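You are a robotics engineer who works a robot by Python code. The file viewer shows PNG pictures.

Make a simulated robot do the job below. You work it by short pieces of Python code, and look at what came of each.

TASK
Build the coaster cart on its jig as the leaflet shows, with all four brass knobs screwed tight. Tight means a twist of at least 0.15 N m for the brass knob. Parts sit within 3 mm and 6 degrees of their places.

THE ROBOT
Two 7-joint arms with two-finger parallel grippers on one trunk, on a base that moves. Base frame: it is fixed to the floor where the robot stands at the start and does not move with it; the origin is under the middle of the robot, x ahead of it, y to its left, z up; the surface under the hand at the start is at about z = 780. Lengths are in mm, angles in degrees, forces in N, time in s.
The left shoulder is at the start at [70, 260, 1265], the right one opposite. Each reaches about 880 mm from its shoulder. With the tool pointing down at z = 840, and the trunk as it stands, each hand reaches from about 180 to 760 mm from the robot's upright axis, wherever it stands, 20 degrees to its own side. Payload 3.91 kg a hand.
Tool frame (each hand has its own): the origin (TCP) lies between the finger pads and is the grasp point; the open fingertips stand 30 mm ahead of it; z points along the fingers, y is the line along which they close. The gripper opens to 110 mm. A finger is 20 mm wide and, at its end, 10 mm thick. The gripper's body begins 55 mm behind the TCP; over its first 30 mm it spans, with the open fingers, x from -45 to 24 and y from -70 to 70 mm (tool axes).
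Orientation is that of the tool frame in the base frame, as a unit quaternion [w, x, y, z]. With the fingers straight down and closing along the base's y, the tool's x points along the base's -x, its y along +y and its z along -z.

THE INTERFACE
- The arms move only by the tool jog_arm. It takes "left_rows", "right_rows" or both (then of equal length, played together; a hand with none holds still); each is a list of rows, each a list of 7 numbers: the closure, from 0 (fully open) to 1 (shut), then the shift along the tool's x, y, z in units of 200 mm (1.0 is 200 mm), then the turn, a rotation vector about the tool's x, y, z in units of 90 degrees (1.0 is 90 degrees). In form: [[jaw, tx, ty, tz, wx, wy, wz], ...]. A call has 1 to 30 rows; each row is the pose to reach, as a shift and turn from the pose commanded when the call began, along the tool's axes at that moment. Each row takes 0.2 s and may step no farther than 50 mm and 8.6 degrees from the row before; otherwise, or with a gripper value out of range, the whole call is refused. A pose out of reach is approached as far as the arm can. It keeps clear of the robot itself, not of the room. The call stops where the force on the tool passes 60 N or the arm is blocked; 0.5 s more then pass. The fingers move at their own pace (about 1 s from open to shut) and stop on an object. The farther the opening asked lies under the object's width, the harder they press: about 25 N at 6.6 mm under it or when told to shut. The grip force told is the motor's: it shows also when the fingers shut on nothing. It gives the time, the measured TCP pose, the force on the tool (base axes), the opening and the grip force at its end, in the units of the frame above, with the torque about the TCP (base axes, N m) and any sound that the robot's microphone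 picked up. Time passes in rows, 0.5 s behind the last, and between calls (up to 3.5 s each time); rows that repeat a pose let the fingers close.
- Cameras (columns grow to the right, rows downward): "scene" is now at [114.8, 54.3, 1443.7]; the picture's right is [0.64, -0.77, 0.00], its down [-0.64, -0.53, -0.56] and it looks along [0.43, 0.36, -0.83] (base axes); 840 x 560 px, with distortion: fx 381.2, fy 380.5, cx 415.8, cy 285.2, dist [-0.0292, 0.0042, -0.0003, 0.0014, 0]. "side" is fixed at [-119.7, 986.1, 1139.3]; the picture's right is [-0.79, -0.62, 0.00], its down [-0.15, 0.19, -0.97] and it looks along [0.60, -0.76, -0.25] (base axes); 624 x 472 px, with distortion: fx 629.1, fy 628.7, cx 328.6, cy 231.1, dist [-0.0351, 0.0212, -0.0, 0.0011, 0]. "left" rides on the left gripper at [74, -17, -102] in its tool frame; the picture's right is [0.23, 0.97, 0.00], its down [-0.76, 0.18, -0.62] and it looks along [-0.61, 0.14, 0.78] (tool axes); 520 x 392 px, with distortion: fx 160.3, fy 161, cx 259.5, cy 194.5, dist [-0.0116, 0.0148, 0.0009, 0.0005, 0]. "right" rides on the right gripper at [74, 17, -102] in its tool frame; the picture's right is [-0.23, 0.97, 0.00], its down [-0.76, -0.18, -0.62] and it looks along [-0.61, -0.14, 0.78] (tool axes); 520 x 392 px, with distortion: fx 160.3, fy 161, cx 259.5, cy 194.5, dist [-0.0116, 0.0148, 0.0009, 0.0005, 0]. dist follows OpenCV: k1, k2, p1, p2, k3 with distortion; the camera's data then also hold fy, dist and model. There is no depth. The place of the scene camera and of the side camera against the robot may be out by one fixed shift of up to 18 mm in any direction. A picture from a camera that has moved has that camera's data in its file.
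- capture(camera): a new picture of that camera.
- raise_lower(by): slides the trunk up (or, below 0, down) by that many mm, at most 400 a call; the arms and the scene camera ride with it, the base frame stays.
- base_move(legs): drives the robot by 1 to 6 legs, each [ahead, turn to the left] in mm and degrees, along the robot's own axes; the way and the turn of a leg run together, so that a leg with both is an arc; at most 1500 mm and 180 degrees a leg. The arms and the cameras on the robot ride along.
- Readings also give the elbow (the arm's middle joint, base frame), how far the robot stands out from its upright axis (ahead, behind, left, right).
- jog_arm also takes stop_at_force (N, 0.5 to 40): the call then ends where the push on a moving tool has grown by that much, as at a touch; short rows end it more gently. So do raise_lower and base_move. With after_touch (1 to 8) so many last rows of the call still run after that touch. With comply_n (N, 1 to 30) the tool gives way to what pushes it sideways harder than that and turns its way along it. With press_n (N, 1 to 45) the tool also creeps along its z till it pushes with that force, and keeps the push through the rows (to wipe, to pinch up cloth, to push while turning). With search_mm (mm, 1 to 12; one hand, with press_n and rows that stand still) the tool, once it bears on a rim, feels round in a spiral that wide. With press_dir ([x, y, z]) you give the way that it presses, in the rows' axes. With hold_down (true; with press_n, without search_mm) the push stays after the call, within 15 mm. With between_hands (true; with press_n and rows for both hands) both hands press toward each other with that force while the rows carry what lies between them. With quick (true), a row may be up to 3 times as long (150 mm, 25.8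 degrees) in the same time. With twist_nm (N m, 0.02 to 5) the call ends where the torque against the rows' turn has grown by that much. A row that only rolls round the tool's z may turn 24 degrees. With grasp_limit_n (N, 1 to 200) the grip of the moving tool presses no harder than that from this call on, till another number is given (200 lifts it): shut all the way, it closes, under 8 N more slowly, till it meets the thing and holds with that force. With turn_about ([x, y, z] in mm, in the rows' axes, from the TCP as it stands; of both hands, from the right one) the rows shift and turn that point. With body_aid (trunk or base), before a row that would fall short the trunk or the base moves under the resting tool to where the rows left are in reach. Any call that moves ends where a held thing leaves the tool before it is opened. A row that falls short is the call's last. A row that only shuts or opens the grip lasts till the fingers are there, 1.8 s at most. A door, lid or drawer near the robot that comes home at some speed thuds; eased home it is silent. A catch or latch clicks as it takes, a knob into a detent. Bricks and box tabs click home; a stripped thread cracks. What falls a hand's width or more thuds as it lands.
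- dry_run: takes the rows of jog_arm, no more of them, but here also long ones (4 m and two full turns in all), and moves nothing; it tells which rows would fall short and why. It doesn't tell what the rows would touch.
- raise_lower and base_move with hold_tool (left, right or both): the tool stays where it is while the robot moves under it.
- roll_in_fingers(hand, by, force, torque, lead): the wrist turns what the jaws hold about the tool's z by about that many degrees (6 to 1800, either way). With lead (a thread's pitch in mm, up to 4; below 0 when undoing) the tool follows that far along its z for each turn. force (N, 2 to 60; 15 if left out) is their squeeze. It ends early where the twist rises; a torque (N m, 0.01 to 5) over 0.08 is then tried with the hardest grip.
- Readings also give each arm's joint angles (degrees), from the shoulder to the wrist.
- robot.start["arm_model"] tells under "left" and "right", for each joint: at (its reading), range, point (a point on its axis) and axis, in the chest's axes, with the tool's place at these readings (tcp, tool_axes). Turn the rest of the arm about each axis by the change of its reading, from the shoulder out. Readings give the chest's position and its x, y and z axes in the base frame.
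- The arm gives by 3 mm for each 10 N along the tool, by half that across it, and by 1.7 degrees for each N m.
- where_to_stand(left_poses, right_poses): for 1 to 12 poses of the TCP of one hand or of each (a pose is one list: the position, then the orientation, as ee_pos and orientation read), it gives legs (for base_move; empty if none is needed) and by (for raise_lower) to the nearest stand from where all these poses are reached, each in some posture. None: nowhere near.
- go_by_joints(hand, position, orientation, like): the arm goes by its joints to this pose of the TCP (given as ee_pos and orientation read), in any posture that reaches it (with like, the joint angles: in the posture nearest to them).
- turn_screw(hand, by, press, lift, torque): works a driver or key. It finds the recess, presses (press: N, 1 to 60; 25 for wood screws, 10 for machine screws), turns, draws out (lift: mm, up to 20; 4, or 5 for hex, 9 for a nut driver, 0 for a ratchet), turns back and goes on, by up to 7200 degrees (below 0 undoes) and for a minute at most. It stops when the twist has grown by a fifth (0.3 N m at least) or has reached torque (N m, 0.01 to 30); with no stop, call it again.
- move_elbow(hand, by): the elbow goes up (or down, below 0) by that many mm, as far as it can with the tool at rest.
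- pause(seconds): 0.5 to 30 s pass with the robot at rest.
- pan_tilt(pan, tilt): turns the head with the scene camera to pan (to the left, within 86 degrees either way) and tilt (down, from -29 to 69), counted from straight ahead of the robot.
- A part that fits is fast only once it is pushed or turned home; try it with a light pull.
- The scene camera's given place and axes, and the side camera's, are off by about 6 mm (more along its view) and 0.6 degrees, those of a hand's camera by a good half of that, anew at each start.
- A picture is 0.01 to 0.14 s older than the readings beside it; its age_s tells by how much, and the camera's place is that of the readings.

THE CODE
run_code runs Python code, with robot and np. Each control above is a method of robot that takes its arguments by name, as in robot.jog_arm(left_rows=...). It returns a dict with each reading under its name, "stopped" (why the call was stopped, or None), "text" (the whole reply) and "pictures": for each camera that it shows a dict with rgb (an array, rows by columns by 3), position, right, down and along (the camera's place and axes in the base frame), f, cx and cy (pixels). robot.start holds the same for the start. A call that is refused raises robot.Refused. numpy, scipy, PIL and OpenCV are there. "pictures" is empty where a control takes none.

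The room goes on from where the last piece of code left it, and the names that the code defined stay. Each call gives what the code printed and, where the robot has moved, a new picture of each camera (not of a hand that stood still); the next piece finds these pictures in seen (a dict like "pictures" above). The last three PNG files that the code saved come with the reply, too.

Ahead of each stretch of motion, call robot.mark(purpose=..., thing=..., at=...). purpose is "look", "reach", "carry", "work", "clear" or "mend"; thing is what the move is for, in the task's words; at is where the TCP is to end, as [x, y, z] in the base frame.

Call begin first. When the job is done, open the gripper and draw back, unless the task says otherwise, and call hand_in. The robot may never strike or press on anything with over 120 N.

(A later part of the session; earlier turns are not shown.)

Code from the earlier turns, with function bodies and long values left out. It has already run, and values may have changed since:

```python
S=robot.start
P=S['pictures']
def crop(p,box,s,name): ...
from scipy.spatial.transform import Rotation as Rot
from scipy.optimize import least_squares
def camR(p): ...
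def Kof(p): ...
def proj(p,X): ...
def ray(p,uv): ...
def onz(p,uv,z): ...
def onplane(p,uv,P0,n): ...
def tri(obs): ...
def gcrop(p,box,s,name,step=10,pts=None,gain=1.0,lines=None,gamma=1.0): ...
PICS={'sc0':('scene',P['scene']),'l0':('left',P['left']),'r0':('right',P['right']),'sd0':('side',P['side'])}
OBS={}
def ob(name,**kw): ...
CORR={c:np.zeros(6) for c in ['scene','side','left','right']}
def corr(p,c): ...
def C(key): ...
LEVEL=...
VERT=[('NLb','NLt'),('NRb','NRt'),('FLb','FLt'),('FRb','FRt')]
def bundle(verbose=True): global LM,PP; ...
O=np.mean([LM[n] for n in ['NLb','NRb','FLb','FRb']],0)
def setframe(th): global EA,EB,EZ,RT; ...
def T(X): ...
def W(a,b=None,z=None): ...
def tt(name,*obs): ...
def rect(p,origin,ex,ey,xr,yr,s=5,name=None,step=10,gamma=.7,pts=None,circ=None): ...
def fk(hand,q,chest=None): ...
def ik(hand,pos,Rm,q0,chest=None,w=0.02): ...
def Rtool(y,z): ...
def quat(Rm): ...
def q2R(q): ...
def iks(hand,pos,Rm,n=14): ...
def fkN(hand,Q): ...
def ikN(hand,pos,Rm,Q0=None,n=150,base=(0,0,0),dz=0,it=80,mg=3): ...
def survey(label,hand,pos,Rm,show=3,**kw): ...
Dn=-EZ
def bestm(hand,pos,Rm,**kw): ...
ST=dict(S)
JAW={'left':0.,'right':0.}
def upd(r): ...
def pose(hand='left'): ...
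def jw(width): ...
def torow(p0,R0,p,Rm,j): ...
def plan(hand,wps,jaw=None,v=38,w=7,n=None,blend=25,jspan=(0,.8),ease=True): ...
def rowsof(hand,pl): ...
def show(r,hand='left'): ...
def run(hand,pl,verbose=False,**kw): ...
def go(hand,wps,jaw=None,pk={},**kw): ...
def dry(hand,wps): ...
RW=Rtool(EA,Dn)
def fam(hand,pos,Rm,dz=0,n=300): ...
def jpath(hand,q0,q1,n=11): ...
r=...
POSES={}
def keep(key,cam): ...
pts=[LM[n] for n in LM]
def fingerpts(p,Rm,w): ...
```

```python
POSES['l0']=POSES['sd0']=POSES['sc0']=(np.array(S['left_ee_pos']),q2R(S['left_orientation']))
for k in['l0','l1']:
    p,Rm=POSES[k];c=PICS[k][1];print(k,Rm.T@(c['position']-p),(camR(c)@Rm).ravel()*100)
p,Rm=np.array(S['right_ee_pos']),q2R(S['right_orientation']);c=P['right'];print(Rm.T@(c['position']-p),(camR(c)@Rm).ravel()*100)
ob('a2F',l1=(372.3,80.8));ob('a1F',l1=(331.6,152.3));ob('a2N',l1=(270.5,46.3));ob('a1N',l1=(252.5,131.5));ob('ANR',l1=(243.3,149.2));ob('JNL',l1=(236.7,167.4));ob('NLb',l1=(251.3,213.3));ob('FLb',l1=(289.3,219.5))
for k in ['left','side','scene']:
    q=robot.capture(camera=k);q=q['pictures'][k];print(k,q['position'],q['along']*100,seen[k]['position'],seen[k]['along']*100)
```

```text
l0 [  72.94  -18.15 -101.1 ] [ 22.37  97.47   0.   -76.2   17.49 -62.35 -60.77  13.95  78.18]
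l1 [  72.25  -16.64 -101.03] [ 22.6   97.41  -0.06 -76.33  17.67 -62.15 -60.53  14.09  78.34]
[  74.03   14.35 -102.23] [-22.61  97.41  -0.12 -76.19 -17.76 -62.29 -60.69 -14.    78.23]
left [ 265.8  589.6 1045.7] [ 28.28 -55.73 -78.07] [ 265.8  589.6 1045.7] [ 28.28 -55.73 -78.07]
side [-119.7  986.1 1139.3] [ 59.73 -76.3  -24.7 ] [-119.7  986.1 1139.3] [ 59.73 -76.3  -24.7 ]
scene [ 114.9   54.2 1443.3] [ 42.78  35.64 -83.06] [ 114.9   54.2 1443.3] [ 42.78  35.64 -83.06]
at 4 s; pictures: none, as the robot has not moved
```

```python
MT=np.array([72.6,-17.2,-101.1]);MR=camR({'right':[.225,.9744,0],'down':[-.7625,.176,-.6225],'along':[-.6065,.140,.7826]})
def handfromcam(c):
    Rh=camR(c).T@MR;return np.array(c['position'])-Rh@MT,Rh
HP={}
for k in['l0','sd0','sc0']: HP[k]=handfromcam(PICS['l0'][1])
for k in['l1','sd1','sc1']: HP[k]=handfromcam(PICS['l1'][1])
def keepall(n):
    for pre,cam in(('l','left'),('sd','side'),('sc','scene')):
        PICS[pre+str(n)]=(cam,seen[cam]);POSES[pre+str(n)]=pose('left');HP[pre+str(n)]=handfromcam(seen['left'])
    p,Rm=pose('left');ph,Rh=HP['l'+str(n)]
    print('cam-derived minus reading (cart axes)',RT@(ph-p),'rot',RT@np.degrees(Rot.from_matrix(Rh@Rm.T).as_rotvec()))
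# tool-fixed model: g=[xs,y1,y2,zs,xf,zf,w]
G0=np.array([22,45,22,-63,9.5,30,55.]);GS=np.array([10,10,10,10,.7,.7,.4]);G=G0.copy()
def toolpt(n,g):
    return {'s1':[g[0],-g[1],g[3]],'s2':[g[0],-g[2],g[3]],'s3':[g[0],g[2],g[3]],'s4':[g[0],g[1],g[3]],
     'f-+':[g[4],-g[6],g[5]],'f--':[-g[4],-g[6],g[5]],'f++':[g[4],g[6],g[5]],'f+-':[-g[4],g[6],g[5]]}[n]
TOBS=[('l1','s1',(151,222.3),.3),('l1','s2',(208.9,230.8),.3),('l1','s3',(328.7,248.4),.3),('l1','s4',(370.9,254.5),.3),
('sd0','s4',(231.3,77.3),.4),('sd0','s3',(247.3,77.2),.4),('sd0','s2',(282.3,77),.4),('sd0','s1',(295.7,76.8),.4),
('sd1','s4',(242.3,214.6),.3),('sd1','s3',(259.9,216.5),.3),('sd1','s2',(304.7,221.3),.3),('sd1','s1',(323.7,223.3),.3),
('l1','f-+',(198.3,147.6),.8),('l1','f--',(198.2,166.5),.8),('l1','f++',(317.3,174.6),.8),('l1','f+-',(308.7,189.5),.8),
('sd0','f++',(217.3,176.5),.7),('sd0','f--',(280.5,162.0),.7),('sd1','f++',(243.7,295.5),.7),('sd1','f+-',(253.3,290),.7),('sd1','f-+',(338.7,311.0),.7)]
from scipy.sparse import lil_matrix
def bundle(verbose=True,only=None):
    global LM,PP,G
    names=[n for n in OBS if len(OBS[n])>=2]
    cams=list(CORR)
    keys=sorted({k for n in names for k in OBS[n]}|{t[0] for t in TOBS})
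    X0=[LM[n] if n in LM else tri([(C(k),uv) for k,uv in OBS[n].items()])[0] for n in names]
    nk=len(keys)
    x0=np.concatenate([np.concatenate([CORR[c] for c in cams]),G,np.zeros(6*nk),np.ravel(X0)])
    ix={n:i for i,n in enumerate(names)}
    byk={k:([ix[n] for n in names if k in OBS[n]],np.array([OBS[n][k] for n in names if k in OBS[n]])) for k in keys}
    tk={k:[t for t in TOBS if t[0]==k] for k in keys}
    def unpack(x): return {c:x[6*i:6*i+6] for i,c in enumerate(cams)},x[24:31],x[31:31+6*nk].reshape(-1,6),x[31+6*nk:].reshape(-1,3)
    def tres(k,cc,g,pp):
        cam,p=PICS[k];ph,Rh=HP[k]
        cm=corr(p,cc[cam]+(0 if cam=='left' else pp))
        return proj(cm,[ph+Rh@np.array(toolpt(t[1],g)) for t in tk[k]])-np.array([t[2] for t in tk[k]])
    def f(x):
        cc,g,pp,X=unpack(x);r=[(g-G0)/GS]
        for j,k in enumerate(keys):
            cam,p=PICS[k];ii,uv=byk[k]
            if len(ii): r.append(((proj(corr(p,cc[cam]+pp[j]),X[ii])-uv)/0.4).ravel())
            if tk[k]: r.append((tres(k,cc,g,pp[j])/np.array([t[3] for t in tk[k]])[:,None]).ravel())
            r.append(pp[j]/np.array([.4,.4,.4,.08,.08,.08] if cam in('left','right') else [.3,.3,.3,.01,.01,.01]))
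        for c in cams:
            s=[10,10,10,.5,.5,.5] if c in('scene','side') else [2.2,2.2,2.8,.35,.35,.35]
            r.append(cc[c]/np.array(s))
        for gg in LEVEL:
            gg=[n for n in gg if n in ix]
            z=X[[ix[n] for n in gg],2];r.append((z-z.mean())/0.3)
        for a,b in VERT: r.append((X[ix[a],:2]-X[ix[b],:2])/0.3)
        return np.concatenate(r)
    res=least_squares(f,x0,loss='soft_l1',f_scale=2.0,x_scale='jac',max_nfev=15)
    cc,g,pp,X=unpack(res.x);G=g.copy()
    for c in cams: CORR[c]=cc[c].copy()
    cov=np.linalg.inv(res.jac.T@res.jac);sd=np.sqrt(np.diag(cov))[31+6*nk:].reshape(-1,3)
    LM={n:X[ix[n]].copy() for n in names};PP={k:pp[j].copy() for j,k in enumerate(keys)}
    if verbose:
        for c in cams: print(c,CORR[c])
        print('G',G)
        for k in keys:
            if tk[k]: print(k,'tool res',tres(k,cc,g,PP[k]).round(1).tolist())
        print({k:v.round(2).tolist() for k,v in PP.items() if k[0]=='l'})
        for n in names:
            if only and n not in only: continue
            e={k:float(np.round(np.linalg.norm(proj(corr(PICS[k][1],CORR[PICS[k][0]]+PP[k]),LM[n])[0]-uv),1)) for k,uv in OBS[n].items()}
            print(n,T(LM[n]),'sd',sd[ix[n]].round(1),e)
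bundle()
```

```text
scene [-8.97 -1.92 -6.27  0.76 -0.53 -0.45]
side [ -8.15 -10.75 -13.99   0.05  -0.04   0.08]
left [-0.44 -0.67 -3.53  0.1  -0.57  0.4 ]
right [-0.82 -2.36 -2.52 -0.15  0.19  0.29]
G [ 22.85  46.14  25.34 -64.01   9.42  30.18  55.89]
l1 tool res [[-0.1, -0.1], [0.1, -0.0], [0.1, -0.1], [-0.2, 0.1], [0.6, 0.2], [0.5, 0.2], [-0.0, -0.7], [0.3, -0.4]]
sd0 tool res [[-0.0, -0.0], [-0.2, -0.1], [0.1, -0.3], [0.0, -0.3], [0.3, -0.1], [0.0, 0.0]]
sd1 tool res [[0.1, -0.0], [0.0, 0.0], [-0.1, 0.1], [0.1, 0.1], [0.5, -0.4], [-0.3, -0.2], [-0.7, -0.1]]
{'l0': [0.11, 0.18, -0.37, -0.01, 0.01, 0.03], 'l1': [-0.02, 0.35, 0.01, 0.05, -0.03, 0.01]}
JNL [-83.56 101.85 784.43] sd [0.7 0.8 1.2] {'sc0': 0.2, 'l0': 0.3, 'sd0': 0.2, 'l1': 0.2}
JNR [-83.35 -99.23 784.29] sd [0.9 1.2 1.2] {'sc0': 0.3, 'l0': 0.3, 'sd0': 0.2, 'r0': 0.1}
JFR [ 76.59 -99.9  784.32] sd [1.3 1.3 1.2] {'sc0': 0.2, 'r0': 0.2}
JFL [ 76.6  101.47 784.25] sd [1.1 1.  1.2] {'l0': 0.2, 'sd0': 0.2}
NLb [-41.11  39.31 833.58] sd [0.7 0.8 1.1] {'sc0': 0.6, 'l0': 0.3, 'sd0': 0.1, 'l1': 0.0}
NRb [-41.04 -36.92 833.48] sd [0.8 1.  1.1] {'sc0': 0.7, 'l0': 0.3, 'sd0': 0.3, 'r0': 0.2}
FLb [ 35.17  39.52 833.48] sd [0.8 0.8 1.1] {'sc0': 0.6, 'l0': 0.2, 'sd0': 0.3, 'l1': 0.2}
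FRb [ 34.68 -36.36 833.54] sd [0.9 1.  1.1] {'sc0': 0.5, 'l0': 0.3, 'sd0': 0.6, 'r0': 0.5}
NLt [-41.17  39.19 905.56] sd [0.7 0.8 1. ] {'sc0': 0.4, 'l0': 0.1, 'sd0': 0.3}
NRt [-41.09 -36.95 905.61] sd [0.8 1.  1. ] {'sc0': 0.2, 'l0': 0.1, 'sd0': 0.0}
FLt [ 35.09  39.34 905.69] sd [0.8 0.8 1. ] {'sc0': 0.3, 'sd0': 0.4}
FRt [ 34.67 -36.53 905.66] sd [0.9 1.  1. ] {'sc0': 0.6, 'l0': 0.7, 'sd0': 0.9, 'r0': 0.3}
p1 [  36.96 -193.19  836.73] sd [1.2 1.4 1.3] {'sc0': 0.0, 'r0': 0.1, 'l0': 0.1, 'sd0': 0.3}
p2 [  36.67 -241.41  836.71] sd [1.3 1.5 1.3] {'sc0': 0.1, 'r0': 0.1, 'l0': 0.1, 'sd0': 0.2}
p3 [  36.66 -289.62  836.66] sd [1.4 1.7 1.3] {'sc0': 0.2, 'r0': 0.0, 'l0': 0.2, 'sd0': 0.2}
p4 [  36.54 -337.75  836.65] sd [1.5 1.9 1.3] {'sc0': 0.1, 'r0': 0.1, 'l0': 0.1, 'sd0': 0.1}
k1 [ -21.33 -188.03  798.05] sd [1.1 1.4 1.3] {'sc0': 0.1, 'r0': 0.1, 'l0': 0.1, 'sd0': 0.1}
k2 [ -28.77 -241.02  798.05] sd [1.2 1.6 1.3] {'sc0': 0.1, 'r0': 0.0, 'l0': 0.1, 'sd0': 0.1}
k3 [ -14.59 -286.95  798.03] sd [1.3 1.7 1.4] {'sc0': 0.3, 'r0': 0.2, 'l0': 0.0, 'sd0': 0.2}
k4 [ -14.51 -338.24  798.08] sd [1.5 1.9 1.4] {'sc0': 0.2, 'r0': 0.2, 'sd0': 0.3}
MNL [ -58.96 -169.45  785.51] sd [1.  1.3 1.3] {'sc0': 0.2, 'r0': 0.1, 'l0': 0.2, 'sd0': 0.0}
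MNR [ -58.55 -361.39  785.55] sd [1.5 2.  1.4] {'sc0': 0.1, 'r0': 0.1}
MFL [  61.09 -169.62  785.62] sd [1.4 1.4 1.4] {'sc0': 0.3, 'l0': 0.4}
MFR [  61.39 -360.45  785.55] sd [1.7 2.  1.4] {'sc0': 0.2, 'r0': 0.2}
ANR [-77.96 139.09 782.75] sd [0.6 0.7 1.2] {'sc0': 0.1, 'l0': 0.2, 'sd0': 0.1, 'l1': 0.3}
a1F [ 52.81 182.03 820.14] sd [0.8 0.7 1.1] {'sc0': 0.3, 'l0': 0.5, 'sd0': 0.7, 'l1': 0.3}
a2F [ 53.44 272.42 820.13] sd [0.7 0.7 1.1] {'sc0': 0.3, 'l0': 0.6, 'sd0': 0.9, 'l1': 0.3}
a1N [-70.65 182.6  819.85] sd [0.6 0.6 1.1] {'sc0': 0.5, 'l0': 0.2, 'sd0': 0.4, 'l1': 0.6}
a2N [-70.61 272.58 820.06] sd [0.6 0.6 1.1] {'sc0': 0.1, 'l0': 0.2, 'sd0': 0.4, 'l1': 0.4}
at 4 s; pictures: none, as the robot has not moved
```

```python
def recenter():
    global O
    O=np.mean([LM[n] for n in ['NLb','NRb','FLb','FRb','NLt','NRt','FLt','FRt']],0);O[2]=0;print('O',O)
recenter()
setframe(13.85);RW=Rtool(EA,Dn)
for n in LM: print(n,T(LM[n]),end='; ')
def circ3(c,e1,e2,r,n=48): 
    t=np.linspace(0,2*np.pi,n+1)[:,None];return np.array(c)+r*(np.cos(t)*e1+np.sin(t)*e2)
def CP(k): return corr(PICS[k][1],CORR[PICS[k][0]]+PP.get(k,np.zeros(6)))
def wheelmodel(a0,b,z,ai=55.5,ao=64.5,r=35):
    return [circ3(W(a0+a,b,z),EB,EZ,r) for a in(-ao,-ai,ai,ao)]+[np.array([W(a0-ai,b+s,z),W(a0+ai,b+s,z)]) for s in(-4,4)]
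L=wheelmodel(0,181,820)+wheelmodel(0,271,820)
gcrop(CP('l1'),(235,0,425,185),6.5,'a.png',lines=L,step=0,gamma=.7)
gcrop(CP('sd1'),(110,320,340,472),5.5,'b.png',lines=L,step=0,gamma=.7)
gcrop(CP('l0'),(230,60,350,165),9,'c.png',lines=L,step=0,gamma=.7)
```

```text
O [398.29 363.31   0.  ]
JNL [-80.38 100.6  784.43]; JNR [ -80.34 -100.48  784.29]; JFR [  79.6  -101.29  784.32]; JFL [ 79.78 100.08 784.25]; NLb [-37.97  38.02 833.58]; NRb [-37.98 -38.21 833.48]; FLb [ 38.3   38.16 833.48]; FRb [ 37.75 -37.72 833.54]; NLt [-38.04  37.9  905.56]; NRt [-38.02 -38.24 905.61]; FLt [ 38.22  37.98 905.69]; FRt [ 37.74 -37.88 905.66]; p1 [  39.89 -194.55  836.73]; p2 [  39.55 -242.77  836.71]; p3 [  39.51 -290.98  836.66]; p4 [  39.35 -339.11  836.65]; k1 [ -18.4  -189.34  798.05]; k2 [ -25.88 -242.32  798.05]; k3 [ -11.75 -288.26  798.03]; k4 [ -11.71 -339.55  798.08]; MNL [ -56.01 -170.73  785.51]; MNR [ -55.77 -362.66  785.55]; MFL [  64.04 -171.    785.62]; MFR [  64.18 -361.83  785.55]; ANR [-74.74 137.83 782.75]; a1F [ 56.06 180.66 820.14]; a2F [ 56.77 271.04 820.13]; a1N [-67.39 181.33 819.85]; a2N [-67.27 271.31 820.06];
at 4 s; pictures: a.png, b.png, c.png
```

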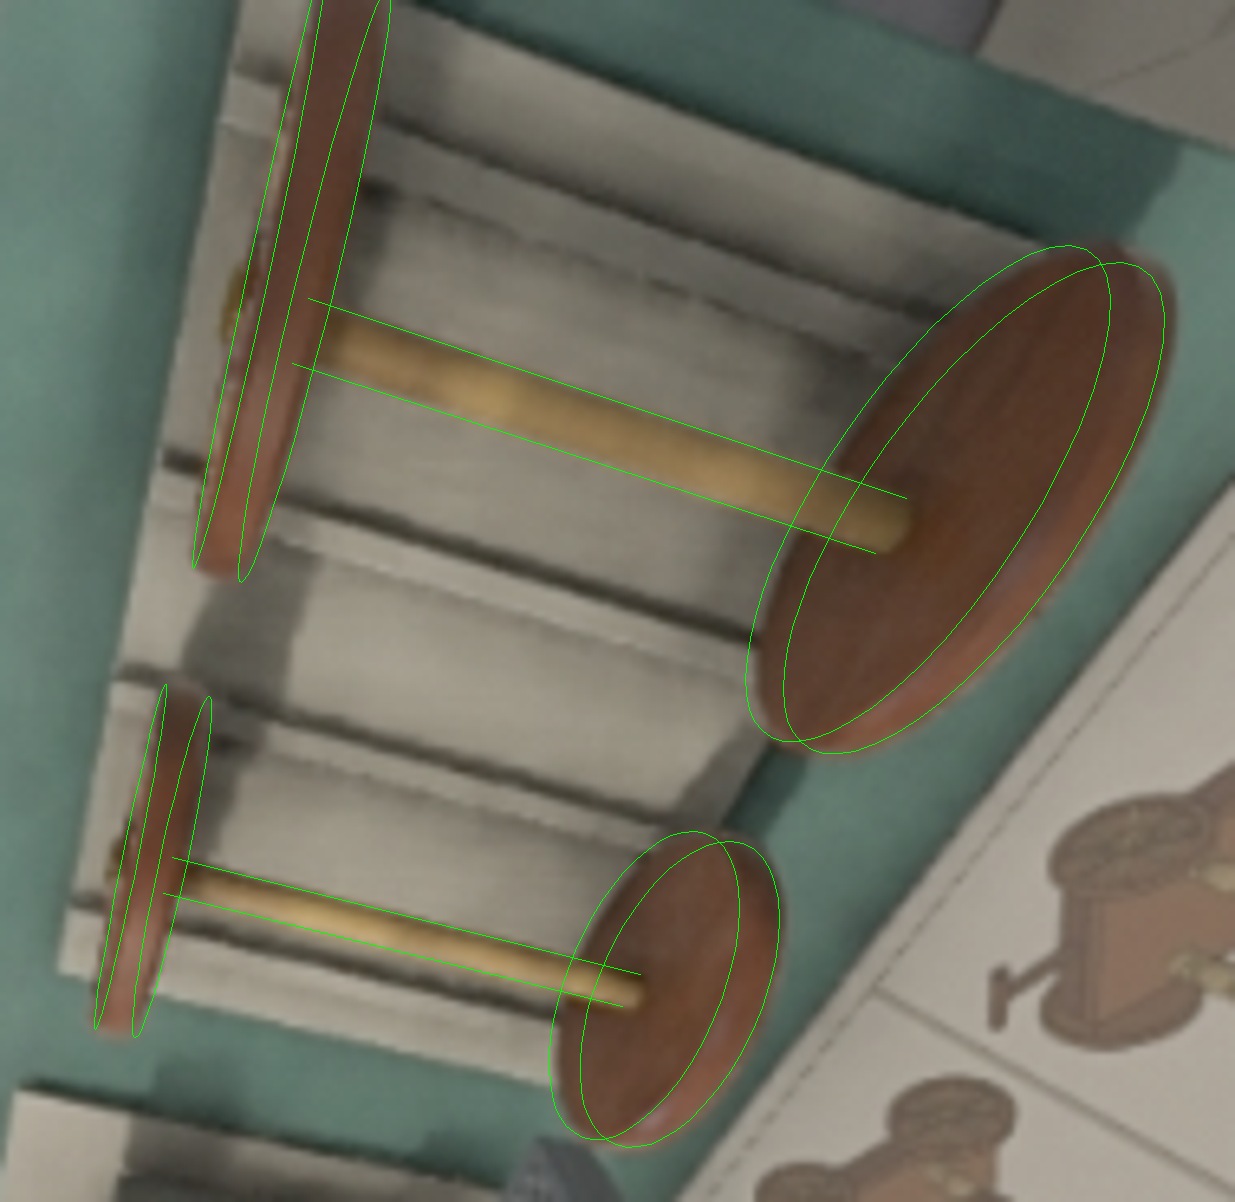

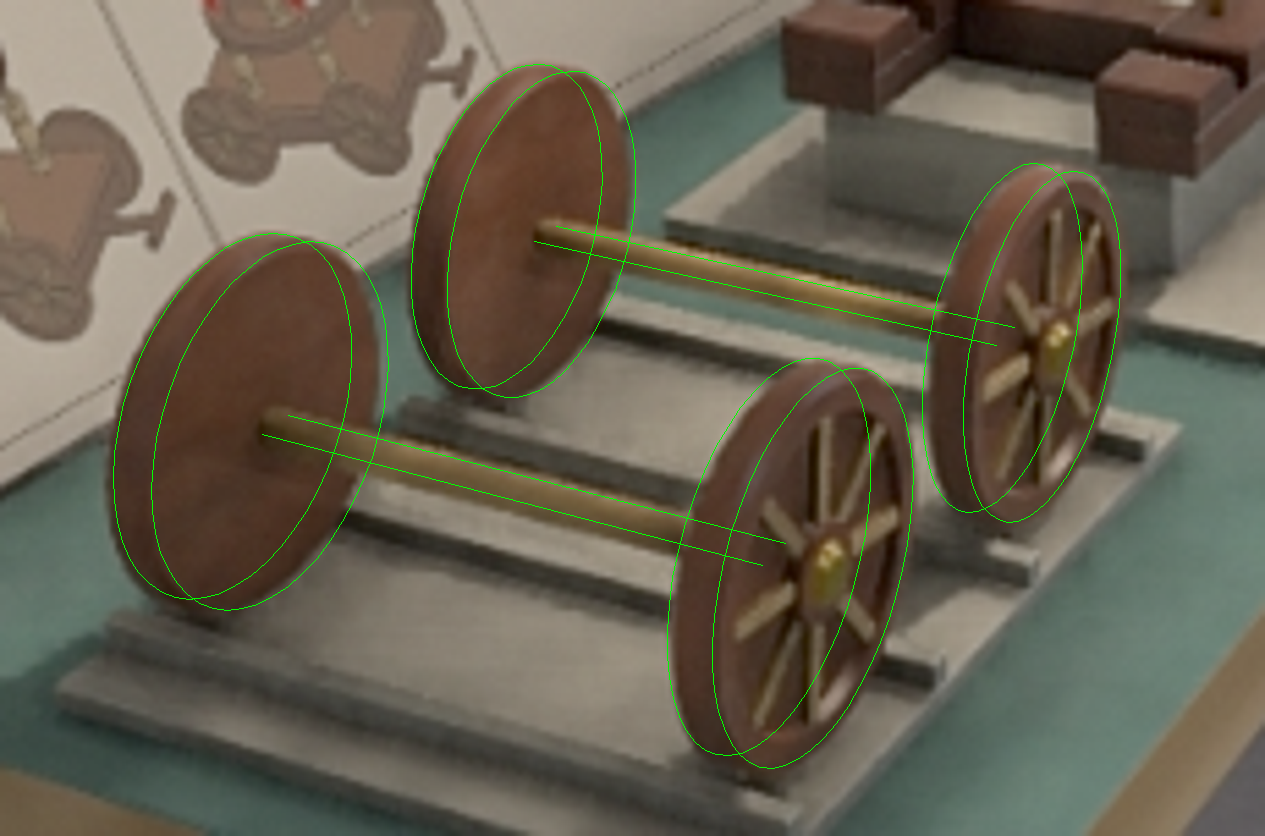

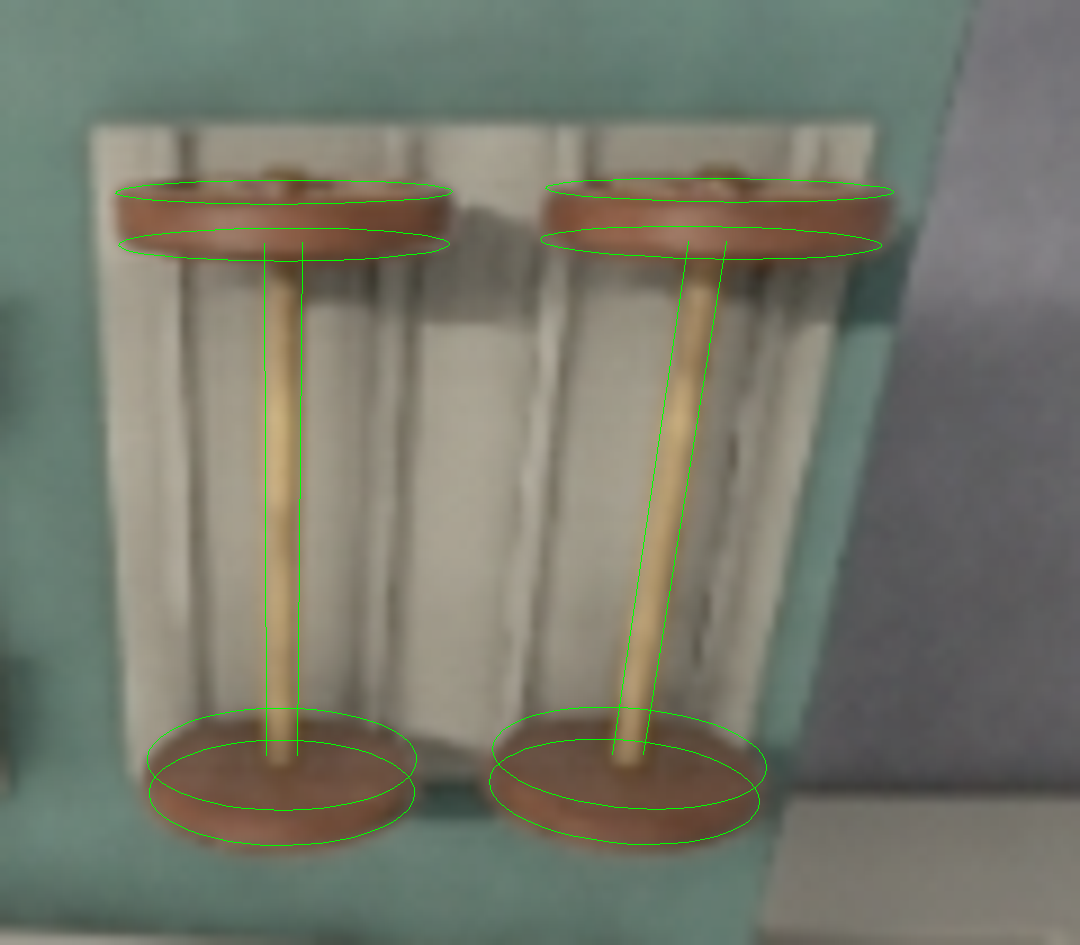

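```python
pl=plan('left',[(W(-60,181,905),RW),(W(-60,181,863),RW)],jaw=jw(30),v=22,jspan=(0,.5))
pl+=[(pl[-1][0],pl[-1][1],1.0)]
r=run('left',pl,verbose=True)
```

```text
stop None | T [-60.51 180.62 863.6 ] w 9.3 gf 24.9 F [ 0.29 -0.48 -0.3 ] M [ 0.01  0.01 -0.01] q [58.2, 85.9, -88.0, 117.5, -64.2, -15.6, 41.8] chest z 1264.8 t 6.0
   axes(cart) x [  0.35 100.     0.56] y [100.    -0.35   0.07] z [   0.07    0.56 -100.  ]
clock: 6.0
left_ee_pos: [296.3, 524.2, 863.6]
left_orientation: [-0.002, 0.618, 0.786, 0.002]
left_ft_force: [0.4, -0.4, -0.3]
left_wrist_torque: [0.01, 0.01, -0.01]
left_gripper_width: 9.3
left_grasp_force: 24.9
left_joint angles: [58.2, 85.9, -88.0, 117.5, -64.2, -15.6, 41.8]
left_elbow: [123.1, 634.3, 1234.1]
right_ee_pos: [452.1, 64.6, 1099.5]
right_orientation: [0.0, 0.001, 1.0, -0.001]
right_ft_force: [-0.5, 0.3, 0.6]
right_wrist_torque: [0.0, 0.01, -0.01]
right_gripper_width: 109.9
right_grasp_force: 0.2
right_joint angles: [113.0, -8.9, -100.7, 90.4, -75.4, 22.6, -169.9]
right_elbow: [410.3, -169.3, 1401.8]
left joints allow a turn about the tool's z of: [210.0, -130.0]
trunk travel left (down, up): [-775.0, 165.0]
robot x, y, heading: [-0.8, 0.1, -0.3]
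stands out: [498.0, 284.0, 704.0, 325.0]
chest position: [0.5, -0.1, 1264.8]
chest axes: [[1.0, 0.0, -0.0002], [0.0, 1.0, -0.0003], [0.0002, 0.0003, 1.0]]
head pan, tilt: [39.8, 56.1]
at 6 s; pictures: scene, left, side
```

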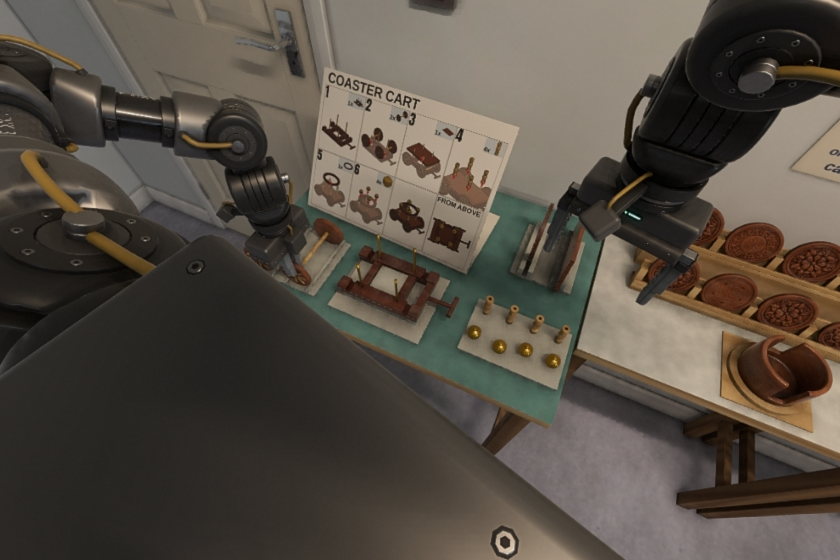

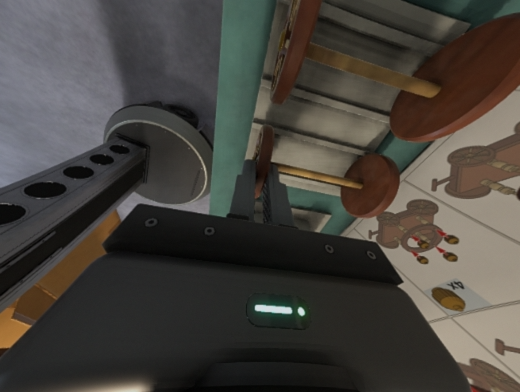

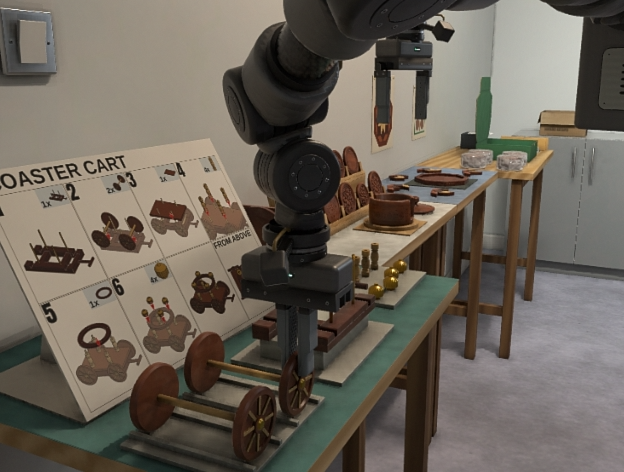

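```python
keepall(2)
t_=np.radians(13.8);EA0=np.array([np.cos(t_),np.sin(t_),0]);EB0=np.array([-np.sin(t_),np.cos(t_),0])
c0p=np.array([299.44,523.02,945.]);c0R=Rtool(EA0,Dn)
m0p,m0R=POSES['l1']
tp,tR,_=pl[-1]
CMD={'left':(c0p+c0R@m0R.T@(tp-m0p),c0R@m0R.T@tR),'right':pose('right')}
def meas(hand='left'): return np.array(ST[hand+'_ee_pos'],float),q2R(ST[hand+'_orientation'])
def pose(hand='left'): return CMD[hand]
def rv(Ra,Rb): return RT@np.degrees(Rot.from_matrix(Ra@Rb.T).as_rotvec())
def show(r,hand='left'):
    p,Rm=meas(hand);pc,Rc=CMD[hand]
    print('stop',r['stopped'],'| T',T(p),'w',ST[hand+'_gripper_width'],'gf',ST[hand+'_grasp_force'],'F',np.array(ST[hand+'_ft_force'])@RT.T,'M',np.array(ST[hand+'_wrist_torque'])@RT.T,'q',ST[hand+'_joint angles'],'chest z',ST['chest position'][2],'t',ST['clock'])
    print('   cmd',T(pc),'meas-cmd',RT@(p-pc),rv(Rm,Rc))
    if hand=='left' and 'left' in r.get('pictures',{}):
        ph,Rh=handfromcam(r['pictures']['left']);print('   cam-cmd',RT@(ph-pc),rv(Rh,Rc))
    for k in r:
        if 'sound' in k or 'hear' in k or 'mean' in k: print('   ',k,r[k])
def run(hand,pl,verbose=False,**kw):
    r=upd(robot.jog_arm(**{hand+'_rows':rowsof(hand,pl)},**kw));JAW[hand]=pl[-1][2]
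    CMD[hand]=(pl[-1][0],pl[-1][1])
    if r['stopped'] or 'press_n' in kw or 'comply_n' in kw or 'short' in r['text']:
        CMD[hand]=(meas(hand)[0],pl[-1][1]);print('   (cmd reset to the reading)')
    show(r,hand)
    if verbose or r['stopped'] or 'short' in r['text']: print(brief(r))
    return r
def brief(r):
    skip=('right_','left_e','left_o','left_joint','left_gr','left_wr','left_ft_force:','trunk','robot x','stands','chest','head pan','clock')
    return '\n'.join(l for l in r['text'].split('\n') if not l.startswith(skip))
def keepall(n):
    for pre,cam in(('l','left'),('sd','side'),('sc','scene')):
        PICS[pre+str(n)]=(cam,seen[cam]);POSES[pre+str(n)]=CMD['left'];HP[pre+str(n)]=handfromcam(seen['left'])
show(r)
print('l1 cam-cmd',RT@(HP['l1'][0]-c0p),rv(HP['l1'][1],c0R))
_=dry('left',[(W(-60,181,965),RW),(W(-61,-60,965),RW),(W(-61,-60,870),RW)])
```

```text
cam-derived minus reading (cart axes) [0.94 0.75 0.84] rot [-0.08 -0.11  0.3 ]
stop None | T [-60.51 180.62 863.6 ] w 9.3 gf 24.9 F [ 0.29 -0.48 -0.3 ] M [ 0.01  0.01 -0.01] q [58.2, 85.9, -88.0, 117.5, -64.2, -15.6, 41.8] chest z 1264.8 t 6.0
   cmd [-60.03 181.37 863.01] meas-cmd [-0.48 -0.75  0.59] [ 0.07 -0.09 -0.2 ]
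l1 cam-cmd [ 0.62 -0.19 -0.17] [-0.17 -0.07  0.07]
every row is in reach
at 6 s; pictures: scene, side
```

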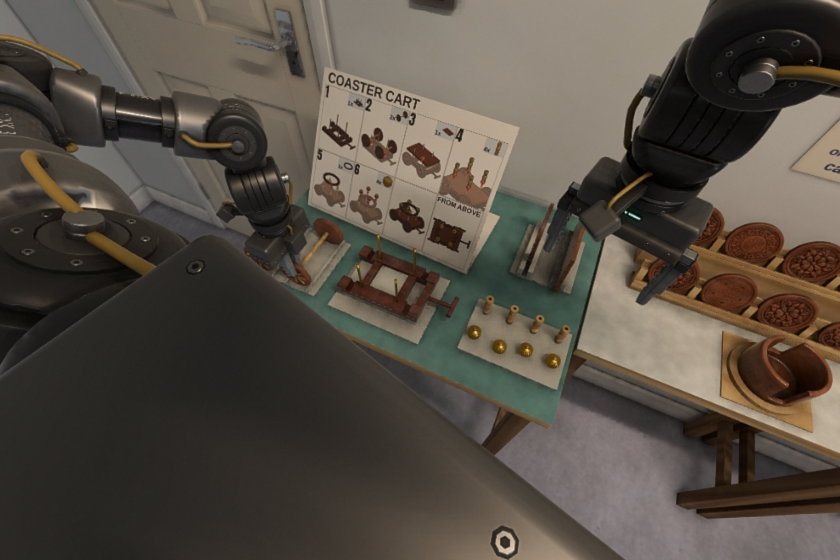

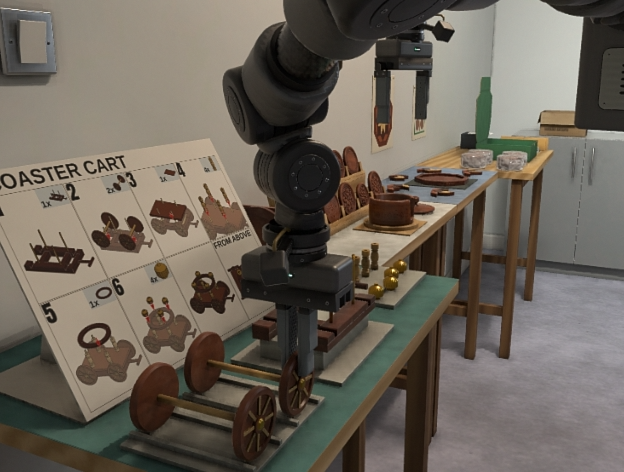

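```python
robot.mark(purpose='carry',thing='first axle with wheels',at=list(W(-61,-60,871)))
r=go('left',[(W(-60,181,972),RW),(W(-61,-60,972),RW),(W(-61,-60,918),RW)],pk=dict(v=36,blend=22))
```

```text
(cmd reset to the reading)
stop None | T [-57.47 -61.03 935.1 ] w 9.3 gf 25.3 F [ 0.41 -0.41 -1.2 ] M [0. 0. 0.] q [-66.4, 146.7, 32.5, 136.6, -44.4, -14.3, 100.8] chest z 1263.7 t 11.2
   cmd [-57.47 -61.03 935.1 ] meas-cmd [0. 0. 0.] [-0.02 -0.16 -0.13]
left hand out of reach, approached as far as the arm can: row 13 (row 13: joint 1, 2 at its end (1 is at the shoulder); short by 6.0 mm and 0.0 degrees)
left joints allow a turn about the tool's z of: [270.0, -70.0]
at 11 s; pictures: scene, left, side
```

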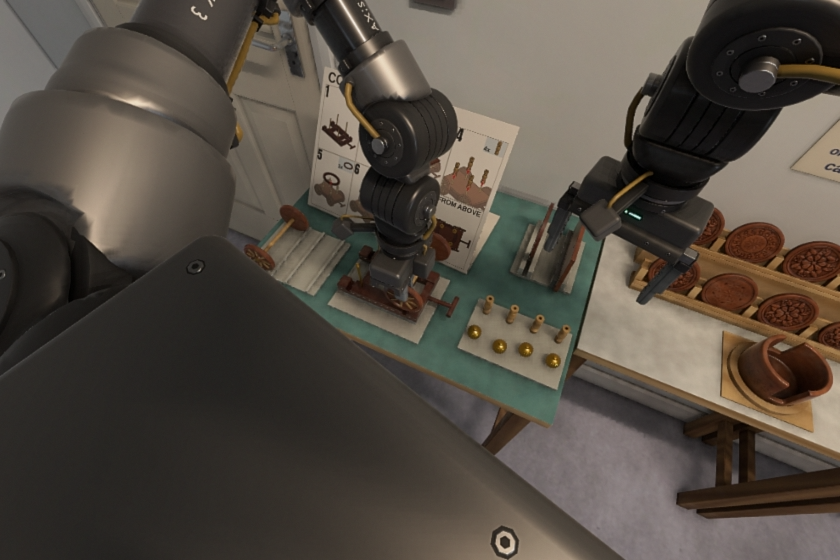

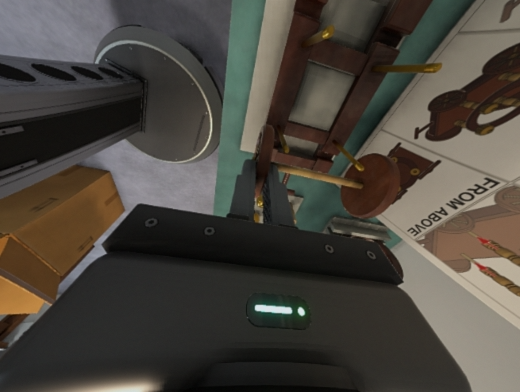

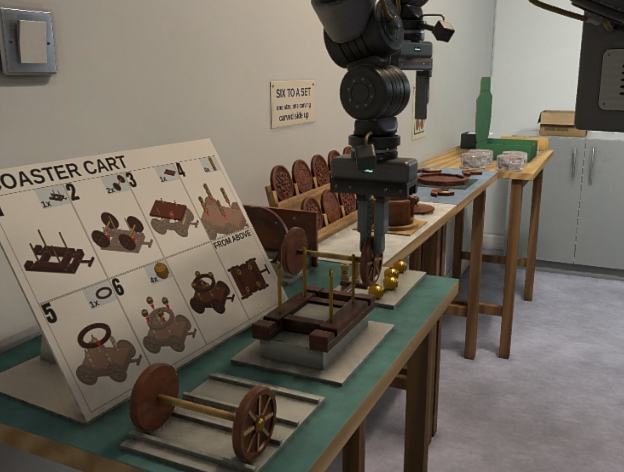

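```python
keepall(3)
q=np.array(ST['left_joint angles'])
for dz in[-70,-90,-110]:
    Q,e,_=ikN('left',W(-61,-60,866),RW,Q0=q,dz=dz,mg=1);print(dz,Q.round(0),e)
pts=[LM[n] for n in LM]
gcrop(C('l3'),(265,0,455,100),7,'a.png',pts=pts,gamma=.65)
gcrop(C('l3'),(230,110,410,230),7,'b.png',pts=pts,gamma=.65)
gcrop(C('sd3'),(270,150,430,310),7,'c.png',pts=pts,gamma=.65)
```

```text
-70 [[-65. 146.  30. 137. -42. -14.  99.]] [6.85]
-90 [[-64. 146.  33. 139. -46. -13. 102.]] [0.]
-110 [[-60. 146.  33. 140. -46. -10. 103.]] [0.]
at 11 s; pictures: a.png, b.png, c.png
```

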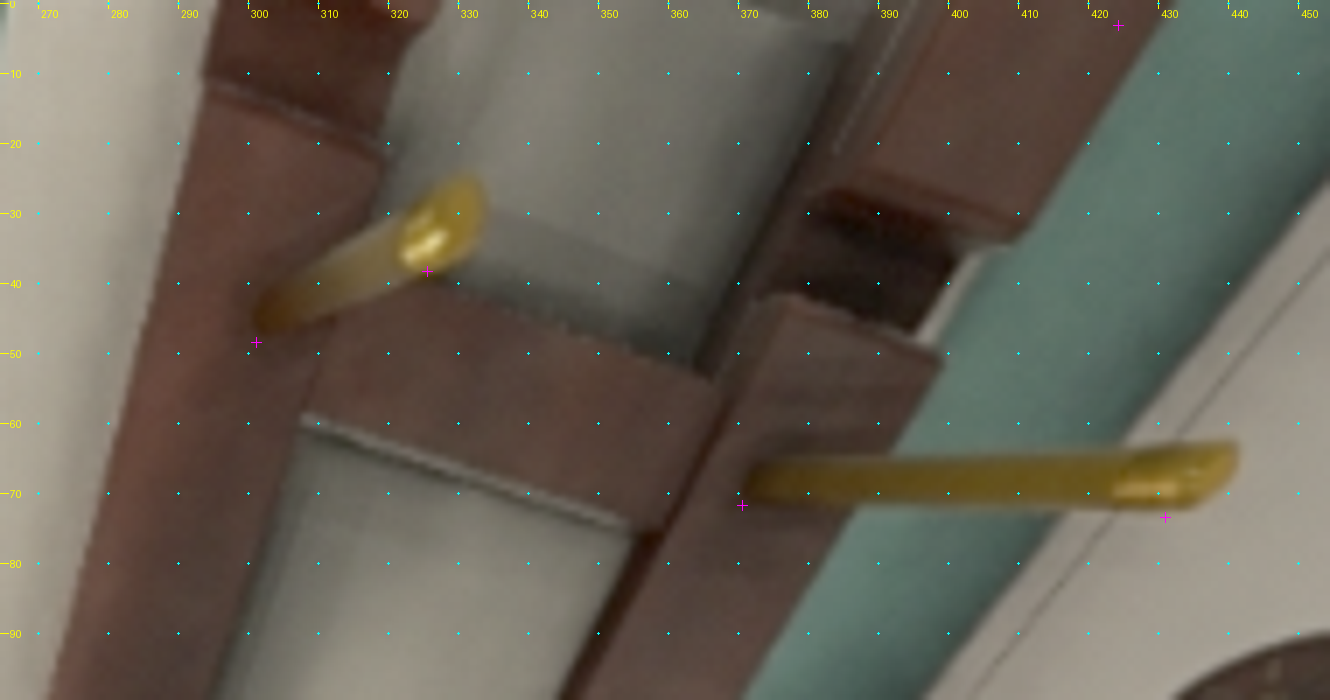

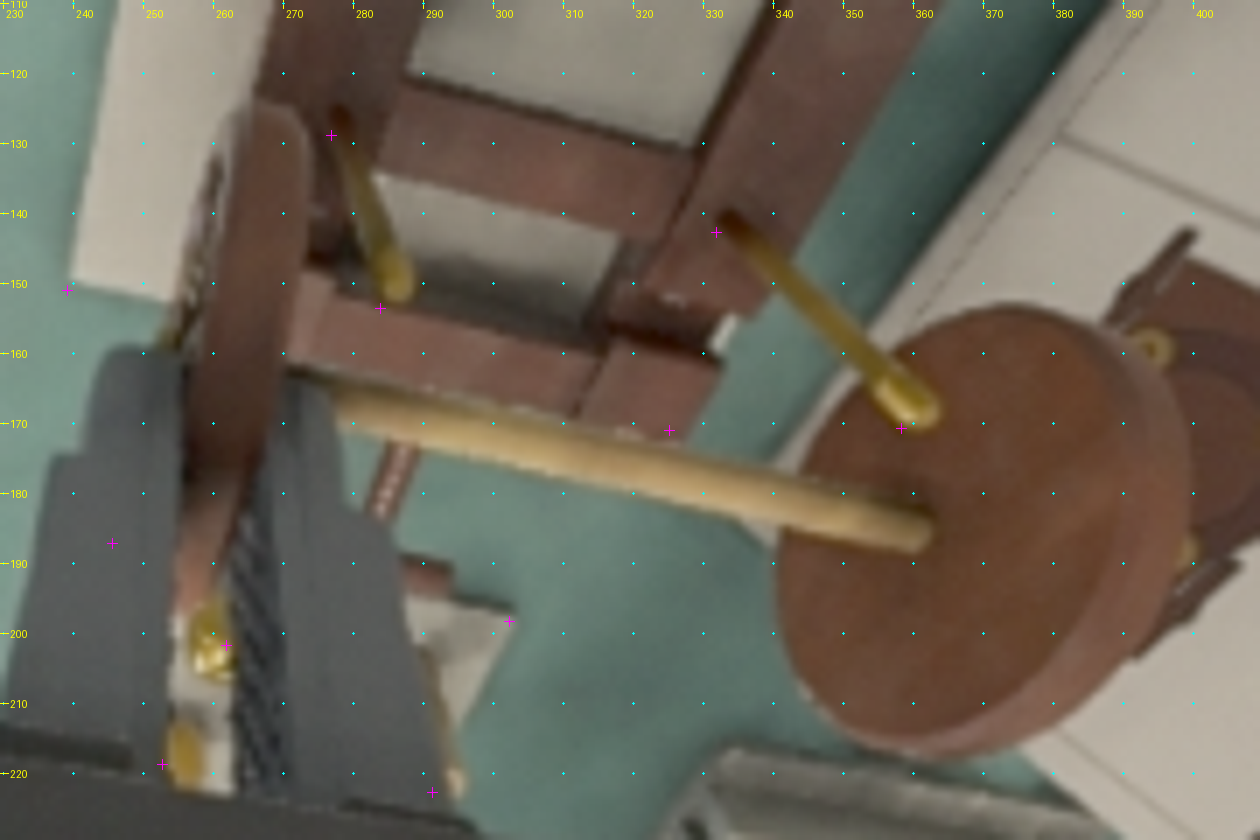

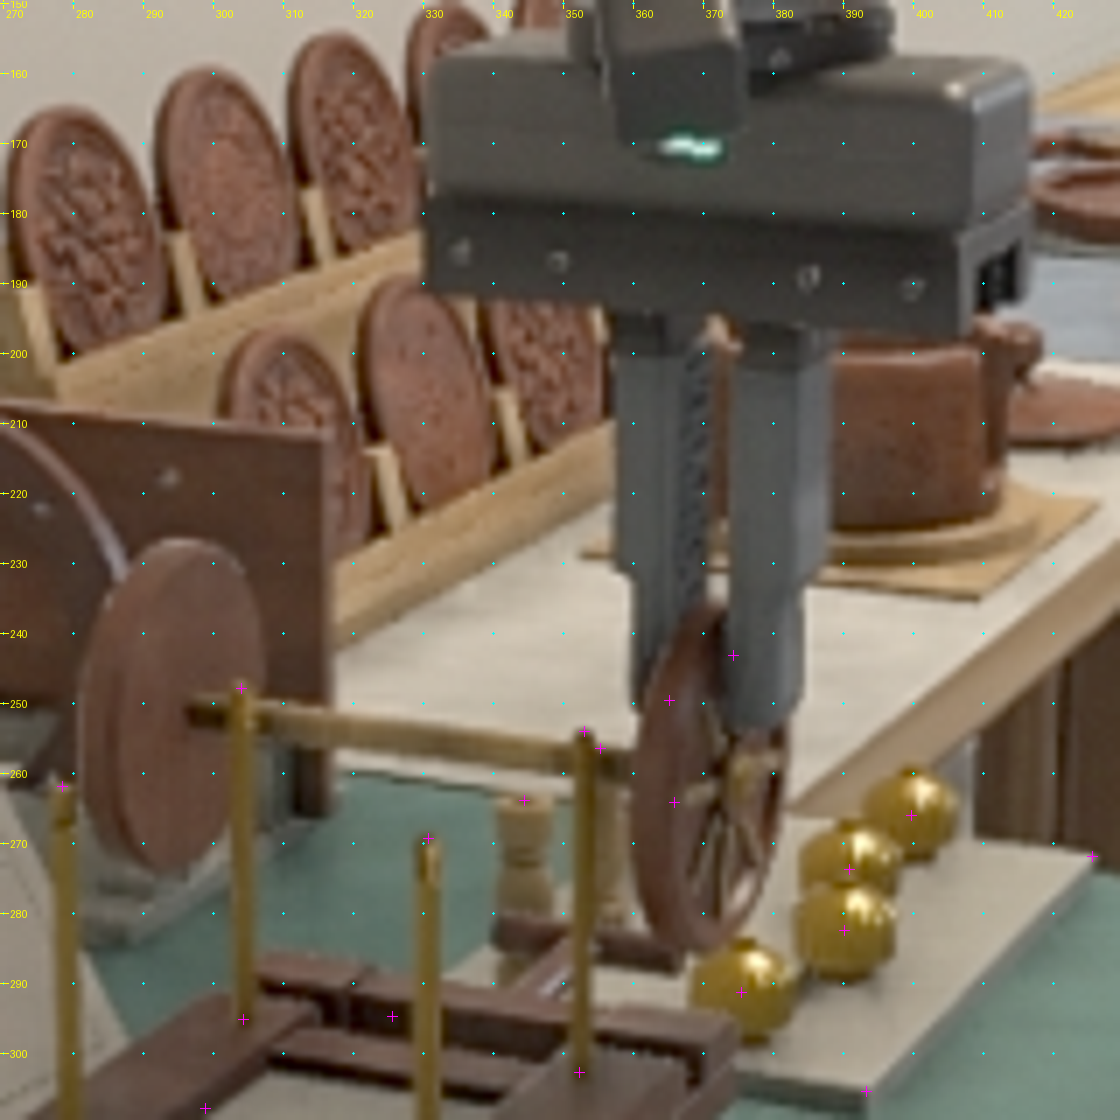

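```python
ob('NLb',l3=(303.5,44.5));ob('FLb',l3=(373.3,68.5));ob('NRb',l3=(278,126.3));ob('FRb',l3=(333.8,141.3))
ob('NLt',l3=(330.3,29.3));ob('FLt',l3=(437.7,66.3));ob('NRt',l3=(286.5,149.8));ob('FRt',l3=(361.3,168.5));ob('JNR',l3=(239.7,149.7));ob('MFL',l3=(302.7,196.8))
TOBS+=[('sd3','s4',(335.4,185.5),.3),('sd3','s3',(349.4,186.7),.3),('sd3','s2',(385,189),.3),('sd3','s1',(399.8,190.4),.3)]
print('cam-meas',RT@(HP['l3'][0]-meas()[0]),rv(HP['l3'][1],meas()[1]),seen['left']['age_s'])
bundle()
q=robot.capture(camera='left')['pictures']['left'];print(q['position'],seen['left']['position'],np.abs(q['rgb'].astype(int)-seen['left']['rgb']).mean())
```

```text
cam-meas [1.54 1.7  2.21] [-0.07  0.17  0.21] 0.051
scene [-11.77  -5.19  -0.85   0.86  -0.55  -0.36]
side [ -6.89 -11.41  -9.95   0.08   0.12   0.1 ]
left [-0.73 -0.4  -2.54 -0.   -0.73  0.43]
right [ 1.87 -3.52 -1.45 -0.21 -0.09  0.26]
G [ 22.45  45.86  25.21 -63.57   9.38  30.06  55.6 ]
l1 tool res [[-0.1, -0.1], [0.1, -0.1], [0.2, -0.0], [-0.2, 0.1], [0.4, 0.0], [0.2, 0.1], [-0.1, -0.7], [0.2, -0.3]]
sd0 tool res [[-0.2, -0.1], [-0.3, -0.2], [0.1, -0.4], [0.1, -0.4], [0.4, -0.1], [0.3, -0.1]]
sd1 tool res [[0.3, 0.0], [0.1, 0.1], [-0.1, 0.2], [0.1, 0.2], [0.5, -0.4], [-0.2, -0.2], [-0.8, 0.1]]
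sd3 tool res [[-0.0, -0.3], [0.0, -0.3], [-0.2, 0.2], [-0.0, 0.0]]
{'l0': [0.41, 0.16, -0.19, 0.01, 0.01, 0.03], 'l1': [0.01, 0.32, -0.24, 0.04, -0.04, 0.01], 'l3': [-0.25, 0.48, 0.2, -0.0, -0.0, 0.01]}
JNL [-79.87 102.03 786.51] sd [0.5 0.6 1. ] {'sc0': 0.2, 'l0': 0.2, 'sd0': 0.3, 'l1': 0.0}
JNR [-79.43 -97.36 786.4 ] sd [0.6 0.8 1. ] {'sc0': 0.3, 'l0': 0.3, 'sd0': 0.2, 'r0': 0.1, 'l3': 0.1}
JFR [ 79.26 -97.77 786.42] sd [1.  1.  1.1] {'sc0': 0.1, 'r0': 0.1}
JFL [ 79.06 101.9  786.34] sd [1.  0.9 1. ] {'l0': 0.2, 'sd0': 0.2}
NLb [-37.61  40.16 835.32] sd [0.4 0.5 0.9] {'sc0': 0.6, 'l0': 0.4, 'sd0': 0.1, 'l1': 0.2, 'l3': 0.4}
NRb [-37.58 -35.26 835.23] sd [0.5 0.6 0.9] {'sc0': 0.7, 'l0': 0.5, 'sd0': 0.3, 'r0': 0.3, 'l3': 0.2}
FLb [ 37.86  40.33 835.21] sd [0.5 0.5 0.9] {'sc0': 0.6, 'l0': 0.3, 'sd0': 0.4, 'l1': 0.3, 'l3': 0.4}
FRb [ 37.68 -35.03 835.39] sd [0.6 0.6 1. ] {'sc0': 0.4, 'l0': 0.2, 'sd0': 0.7, 'r0': 0.8, 'l3': 0.5}
NLt [-37.77  40.33 906.99] sd [0.4 0.5 0.9] {'sc0': 0.6, 'l0': 0.3, 'sd0': 0.4, 'l3': 0.3}
NRt [-37.56 -35.16 906.93] sd [0.5 0.6 0.9] {'sc0': 0.3, 'l0': 0.4, 'sd0': 0.1, 'l3': 0.5}
FLt [ 37.69  40.41 906.97] sd [0.5 0.5 0.9] {'sc0': 0.5, 'sd0': 0.3, 'l3': 0.3}
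FRt [ 37.64 -35.16 906.99] sd [0.6 0.6 0.9] {'sc0': 0.6, 'l0': 0.7, 'sd0': 0.7, 'r0': 0.3, 'l3': 0.1}
p1 [  40.15 -190.48  838.15] sd [0.9 1.  1.1] {'sc0': 0.1, 'r0': 0.1, 'l0': 0.2, 'sd0': 0.4}
p2 [  39.93 -238.3   838.12] sd [0.9 1.1 1.1] {'sc0': 0.1, 'r0': 0.2, 'l0': 0.2, 'sd0': 0.3}
p3 [  40.   -286.1   838.05] sd [1.  1.2 1.1] {'sc0': 0.1, 'r0': 0.1, 'l0': 0.3, 'sd0': 0.3}
p4 [  39.97 -333.81  838.02] sd [1.1 1.3 1.1] {'sc0': 0.1, 'r0': 0.3, 'l0': 0.1, 'sd0': 0.1}
k1 [ -17.73 -185.38  799.86] sd [0.8 1.  1.1] {'sc0': 0.0, 'r0': 0.1, 'l0': 0.1, 'sd0': 0.1}
k2 [ -25.03 -237.94  799.84] sd [0.8 1.1 1.1] {'sc0': 0.1, 'r0': 0.1, 'l0': 0.2, 'sd0': 0.1}
k3 [ -10.89 -283.45  799.81] sd [0.9 1.2 1.2] {'sc0': 0.2, 'r0': 0.2, 'l0': 0.1, 'sd0': 0.1}
k4 [ -10.76 -334.4   799.88] sd [1.1 1.4 1.2] {'sc0': 0.1, 'r0': 0.1, 'sd0': 0.3}
MNL [ -55.11 -167.    787.39] sd [0.7 0.9 1.1] {'sc0': 0.1, 'r0': 0.0, 'l0': 0.2, 'sd0': 0.1}
MNR [ -54.45 -357.43  787.39] sd [1.1 1.5 1.2] {'sc0': 0.1, 'r0': 0.2}
MFL [  63.39 -166.72  787.42] sd [1.1 1.  1.2] {'sc0': 0.2, 'l0': 0.5, 'l3': 0.5}
MFR [  64.51 -356.4   787.4 ] sd [1.4 1.5 1.2] {'sc0': 0.2, 'r0': 0.3}
ANR [-74.34 138.91 784.8 ] sd [0.6 0.6 1.1] {'sc0': 0.2, 'l0': 0.2, 'sd0': 0.1, 'l1': 0.2}
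a1F [ 55.35 181.54 821.83] sd [0.7 0.6 1. ] {'sc0': 0.3, 'l0': 0.4, 'sd0': 0.8, 'l1': 0.4}
a2F [ 55.91 271.11 821.8 ] sd [0.7 0.6 1. ] {'sc0': 0.4, 'l0': 0.6, 'sd0': 1.0, 'l1': 0.3}
a1N [-67.11 181.97 821.56] sd [0.5 0.6 1. ] {'sc0': 0.5, 'l0': 0.2, 'sd0': 0.5, 'l1': 0.5}
a2N [-67.17 271.1  821.75] sd [0.5 0.5 1. ] {'sc0': 0.0, 'l0': 0.1, 'sd0': 0.4, 'l1': 0.3}
[ 324.   358.8 1038.3] [ 324.   358.8 1038.3] 6.619065607012035
at 11 s; pictures: none, as the robot has not moved
```

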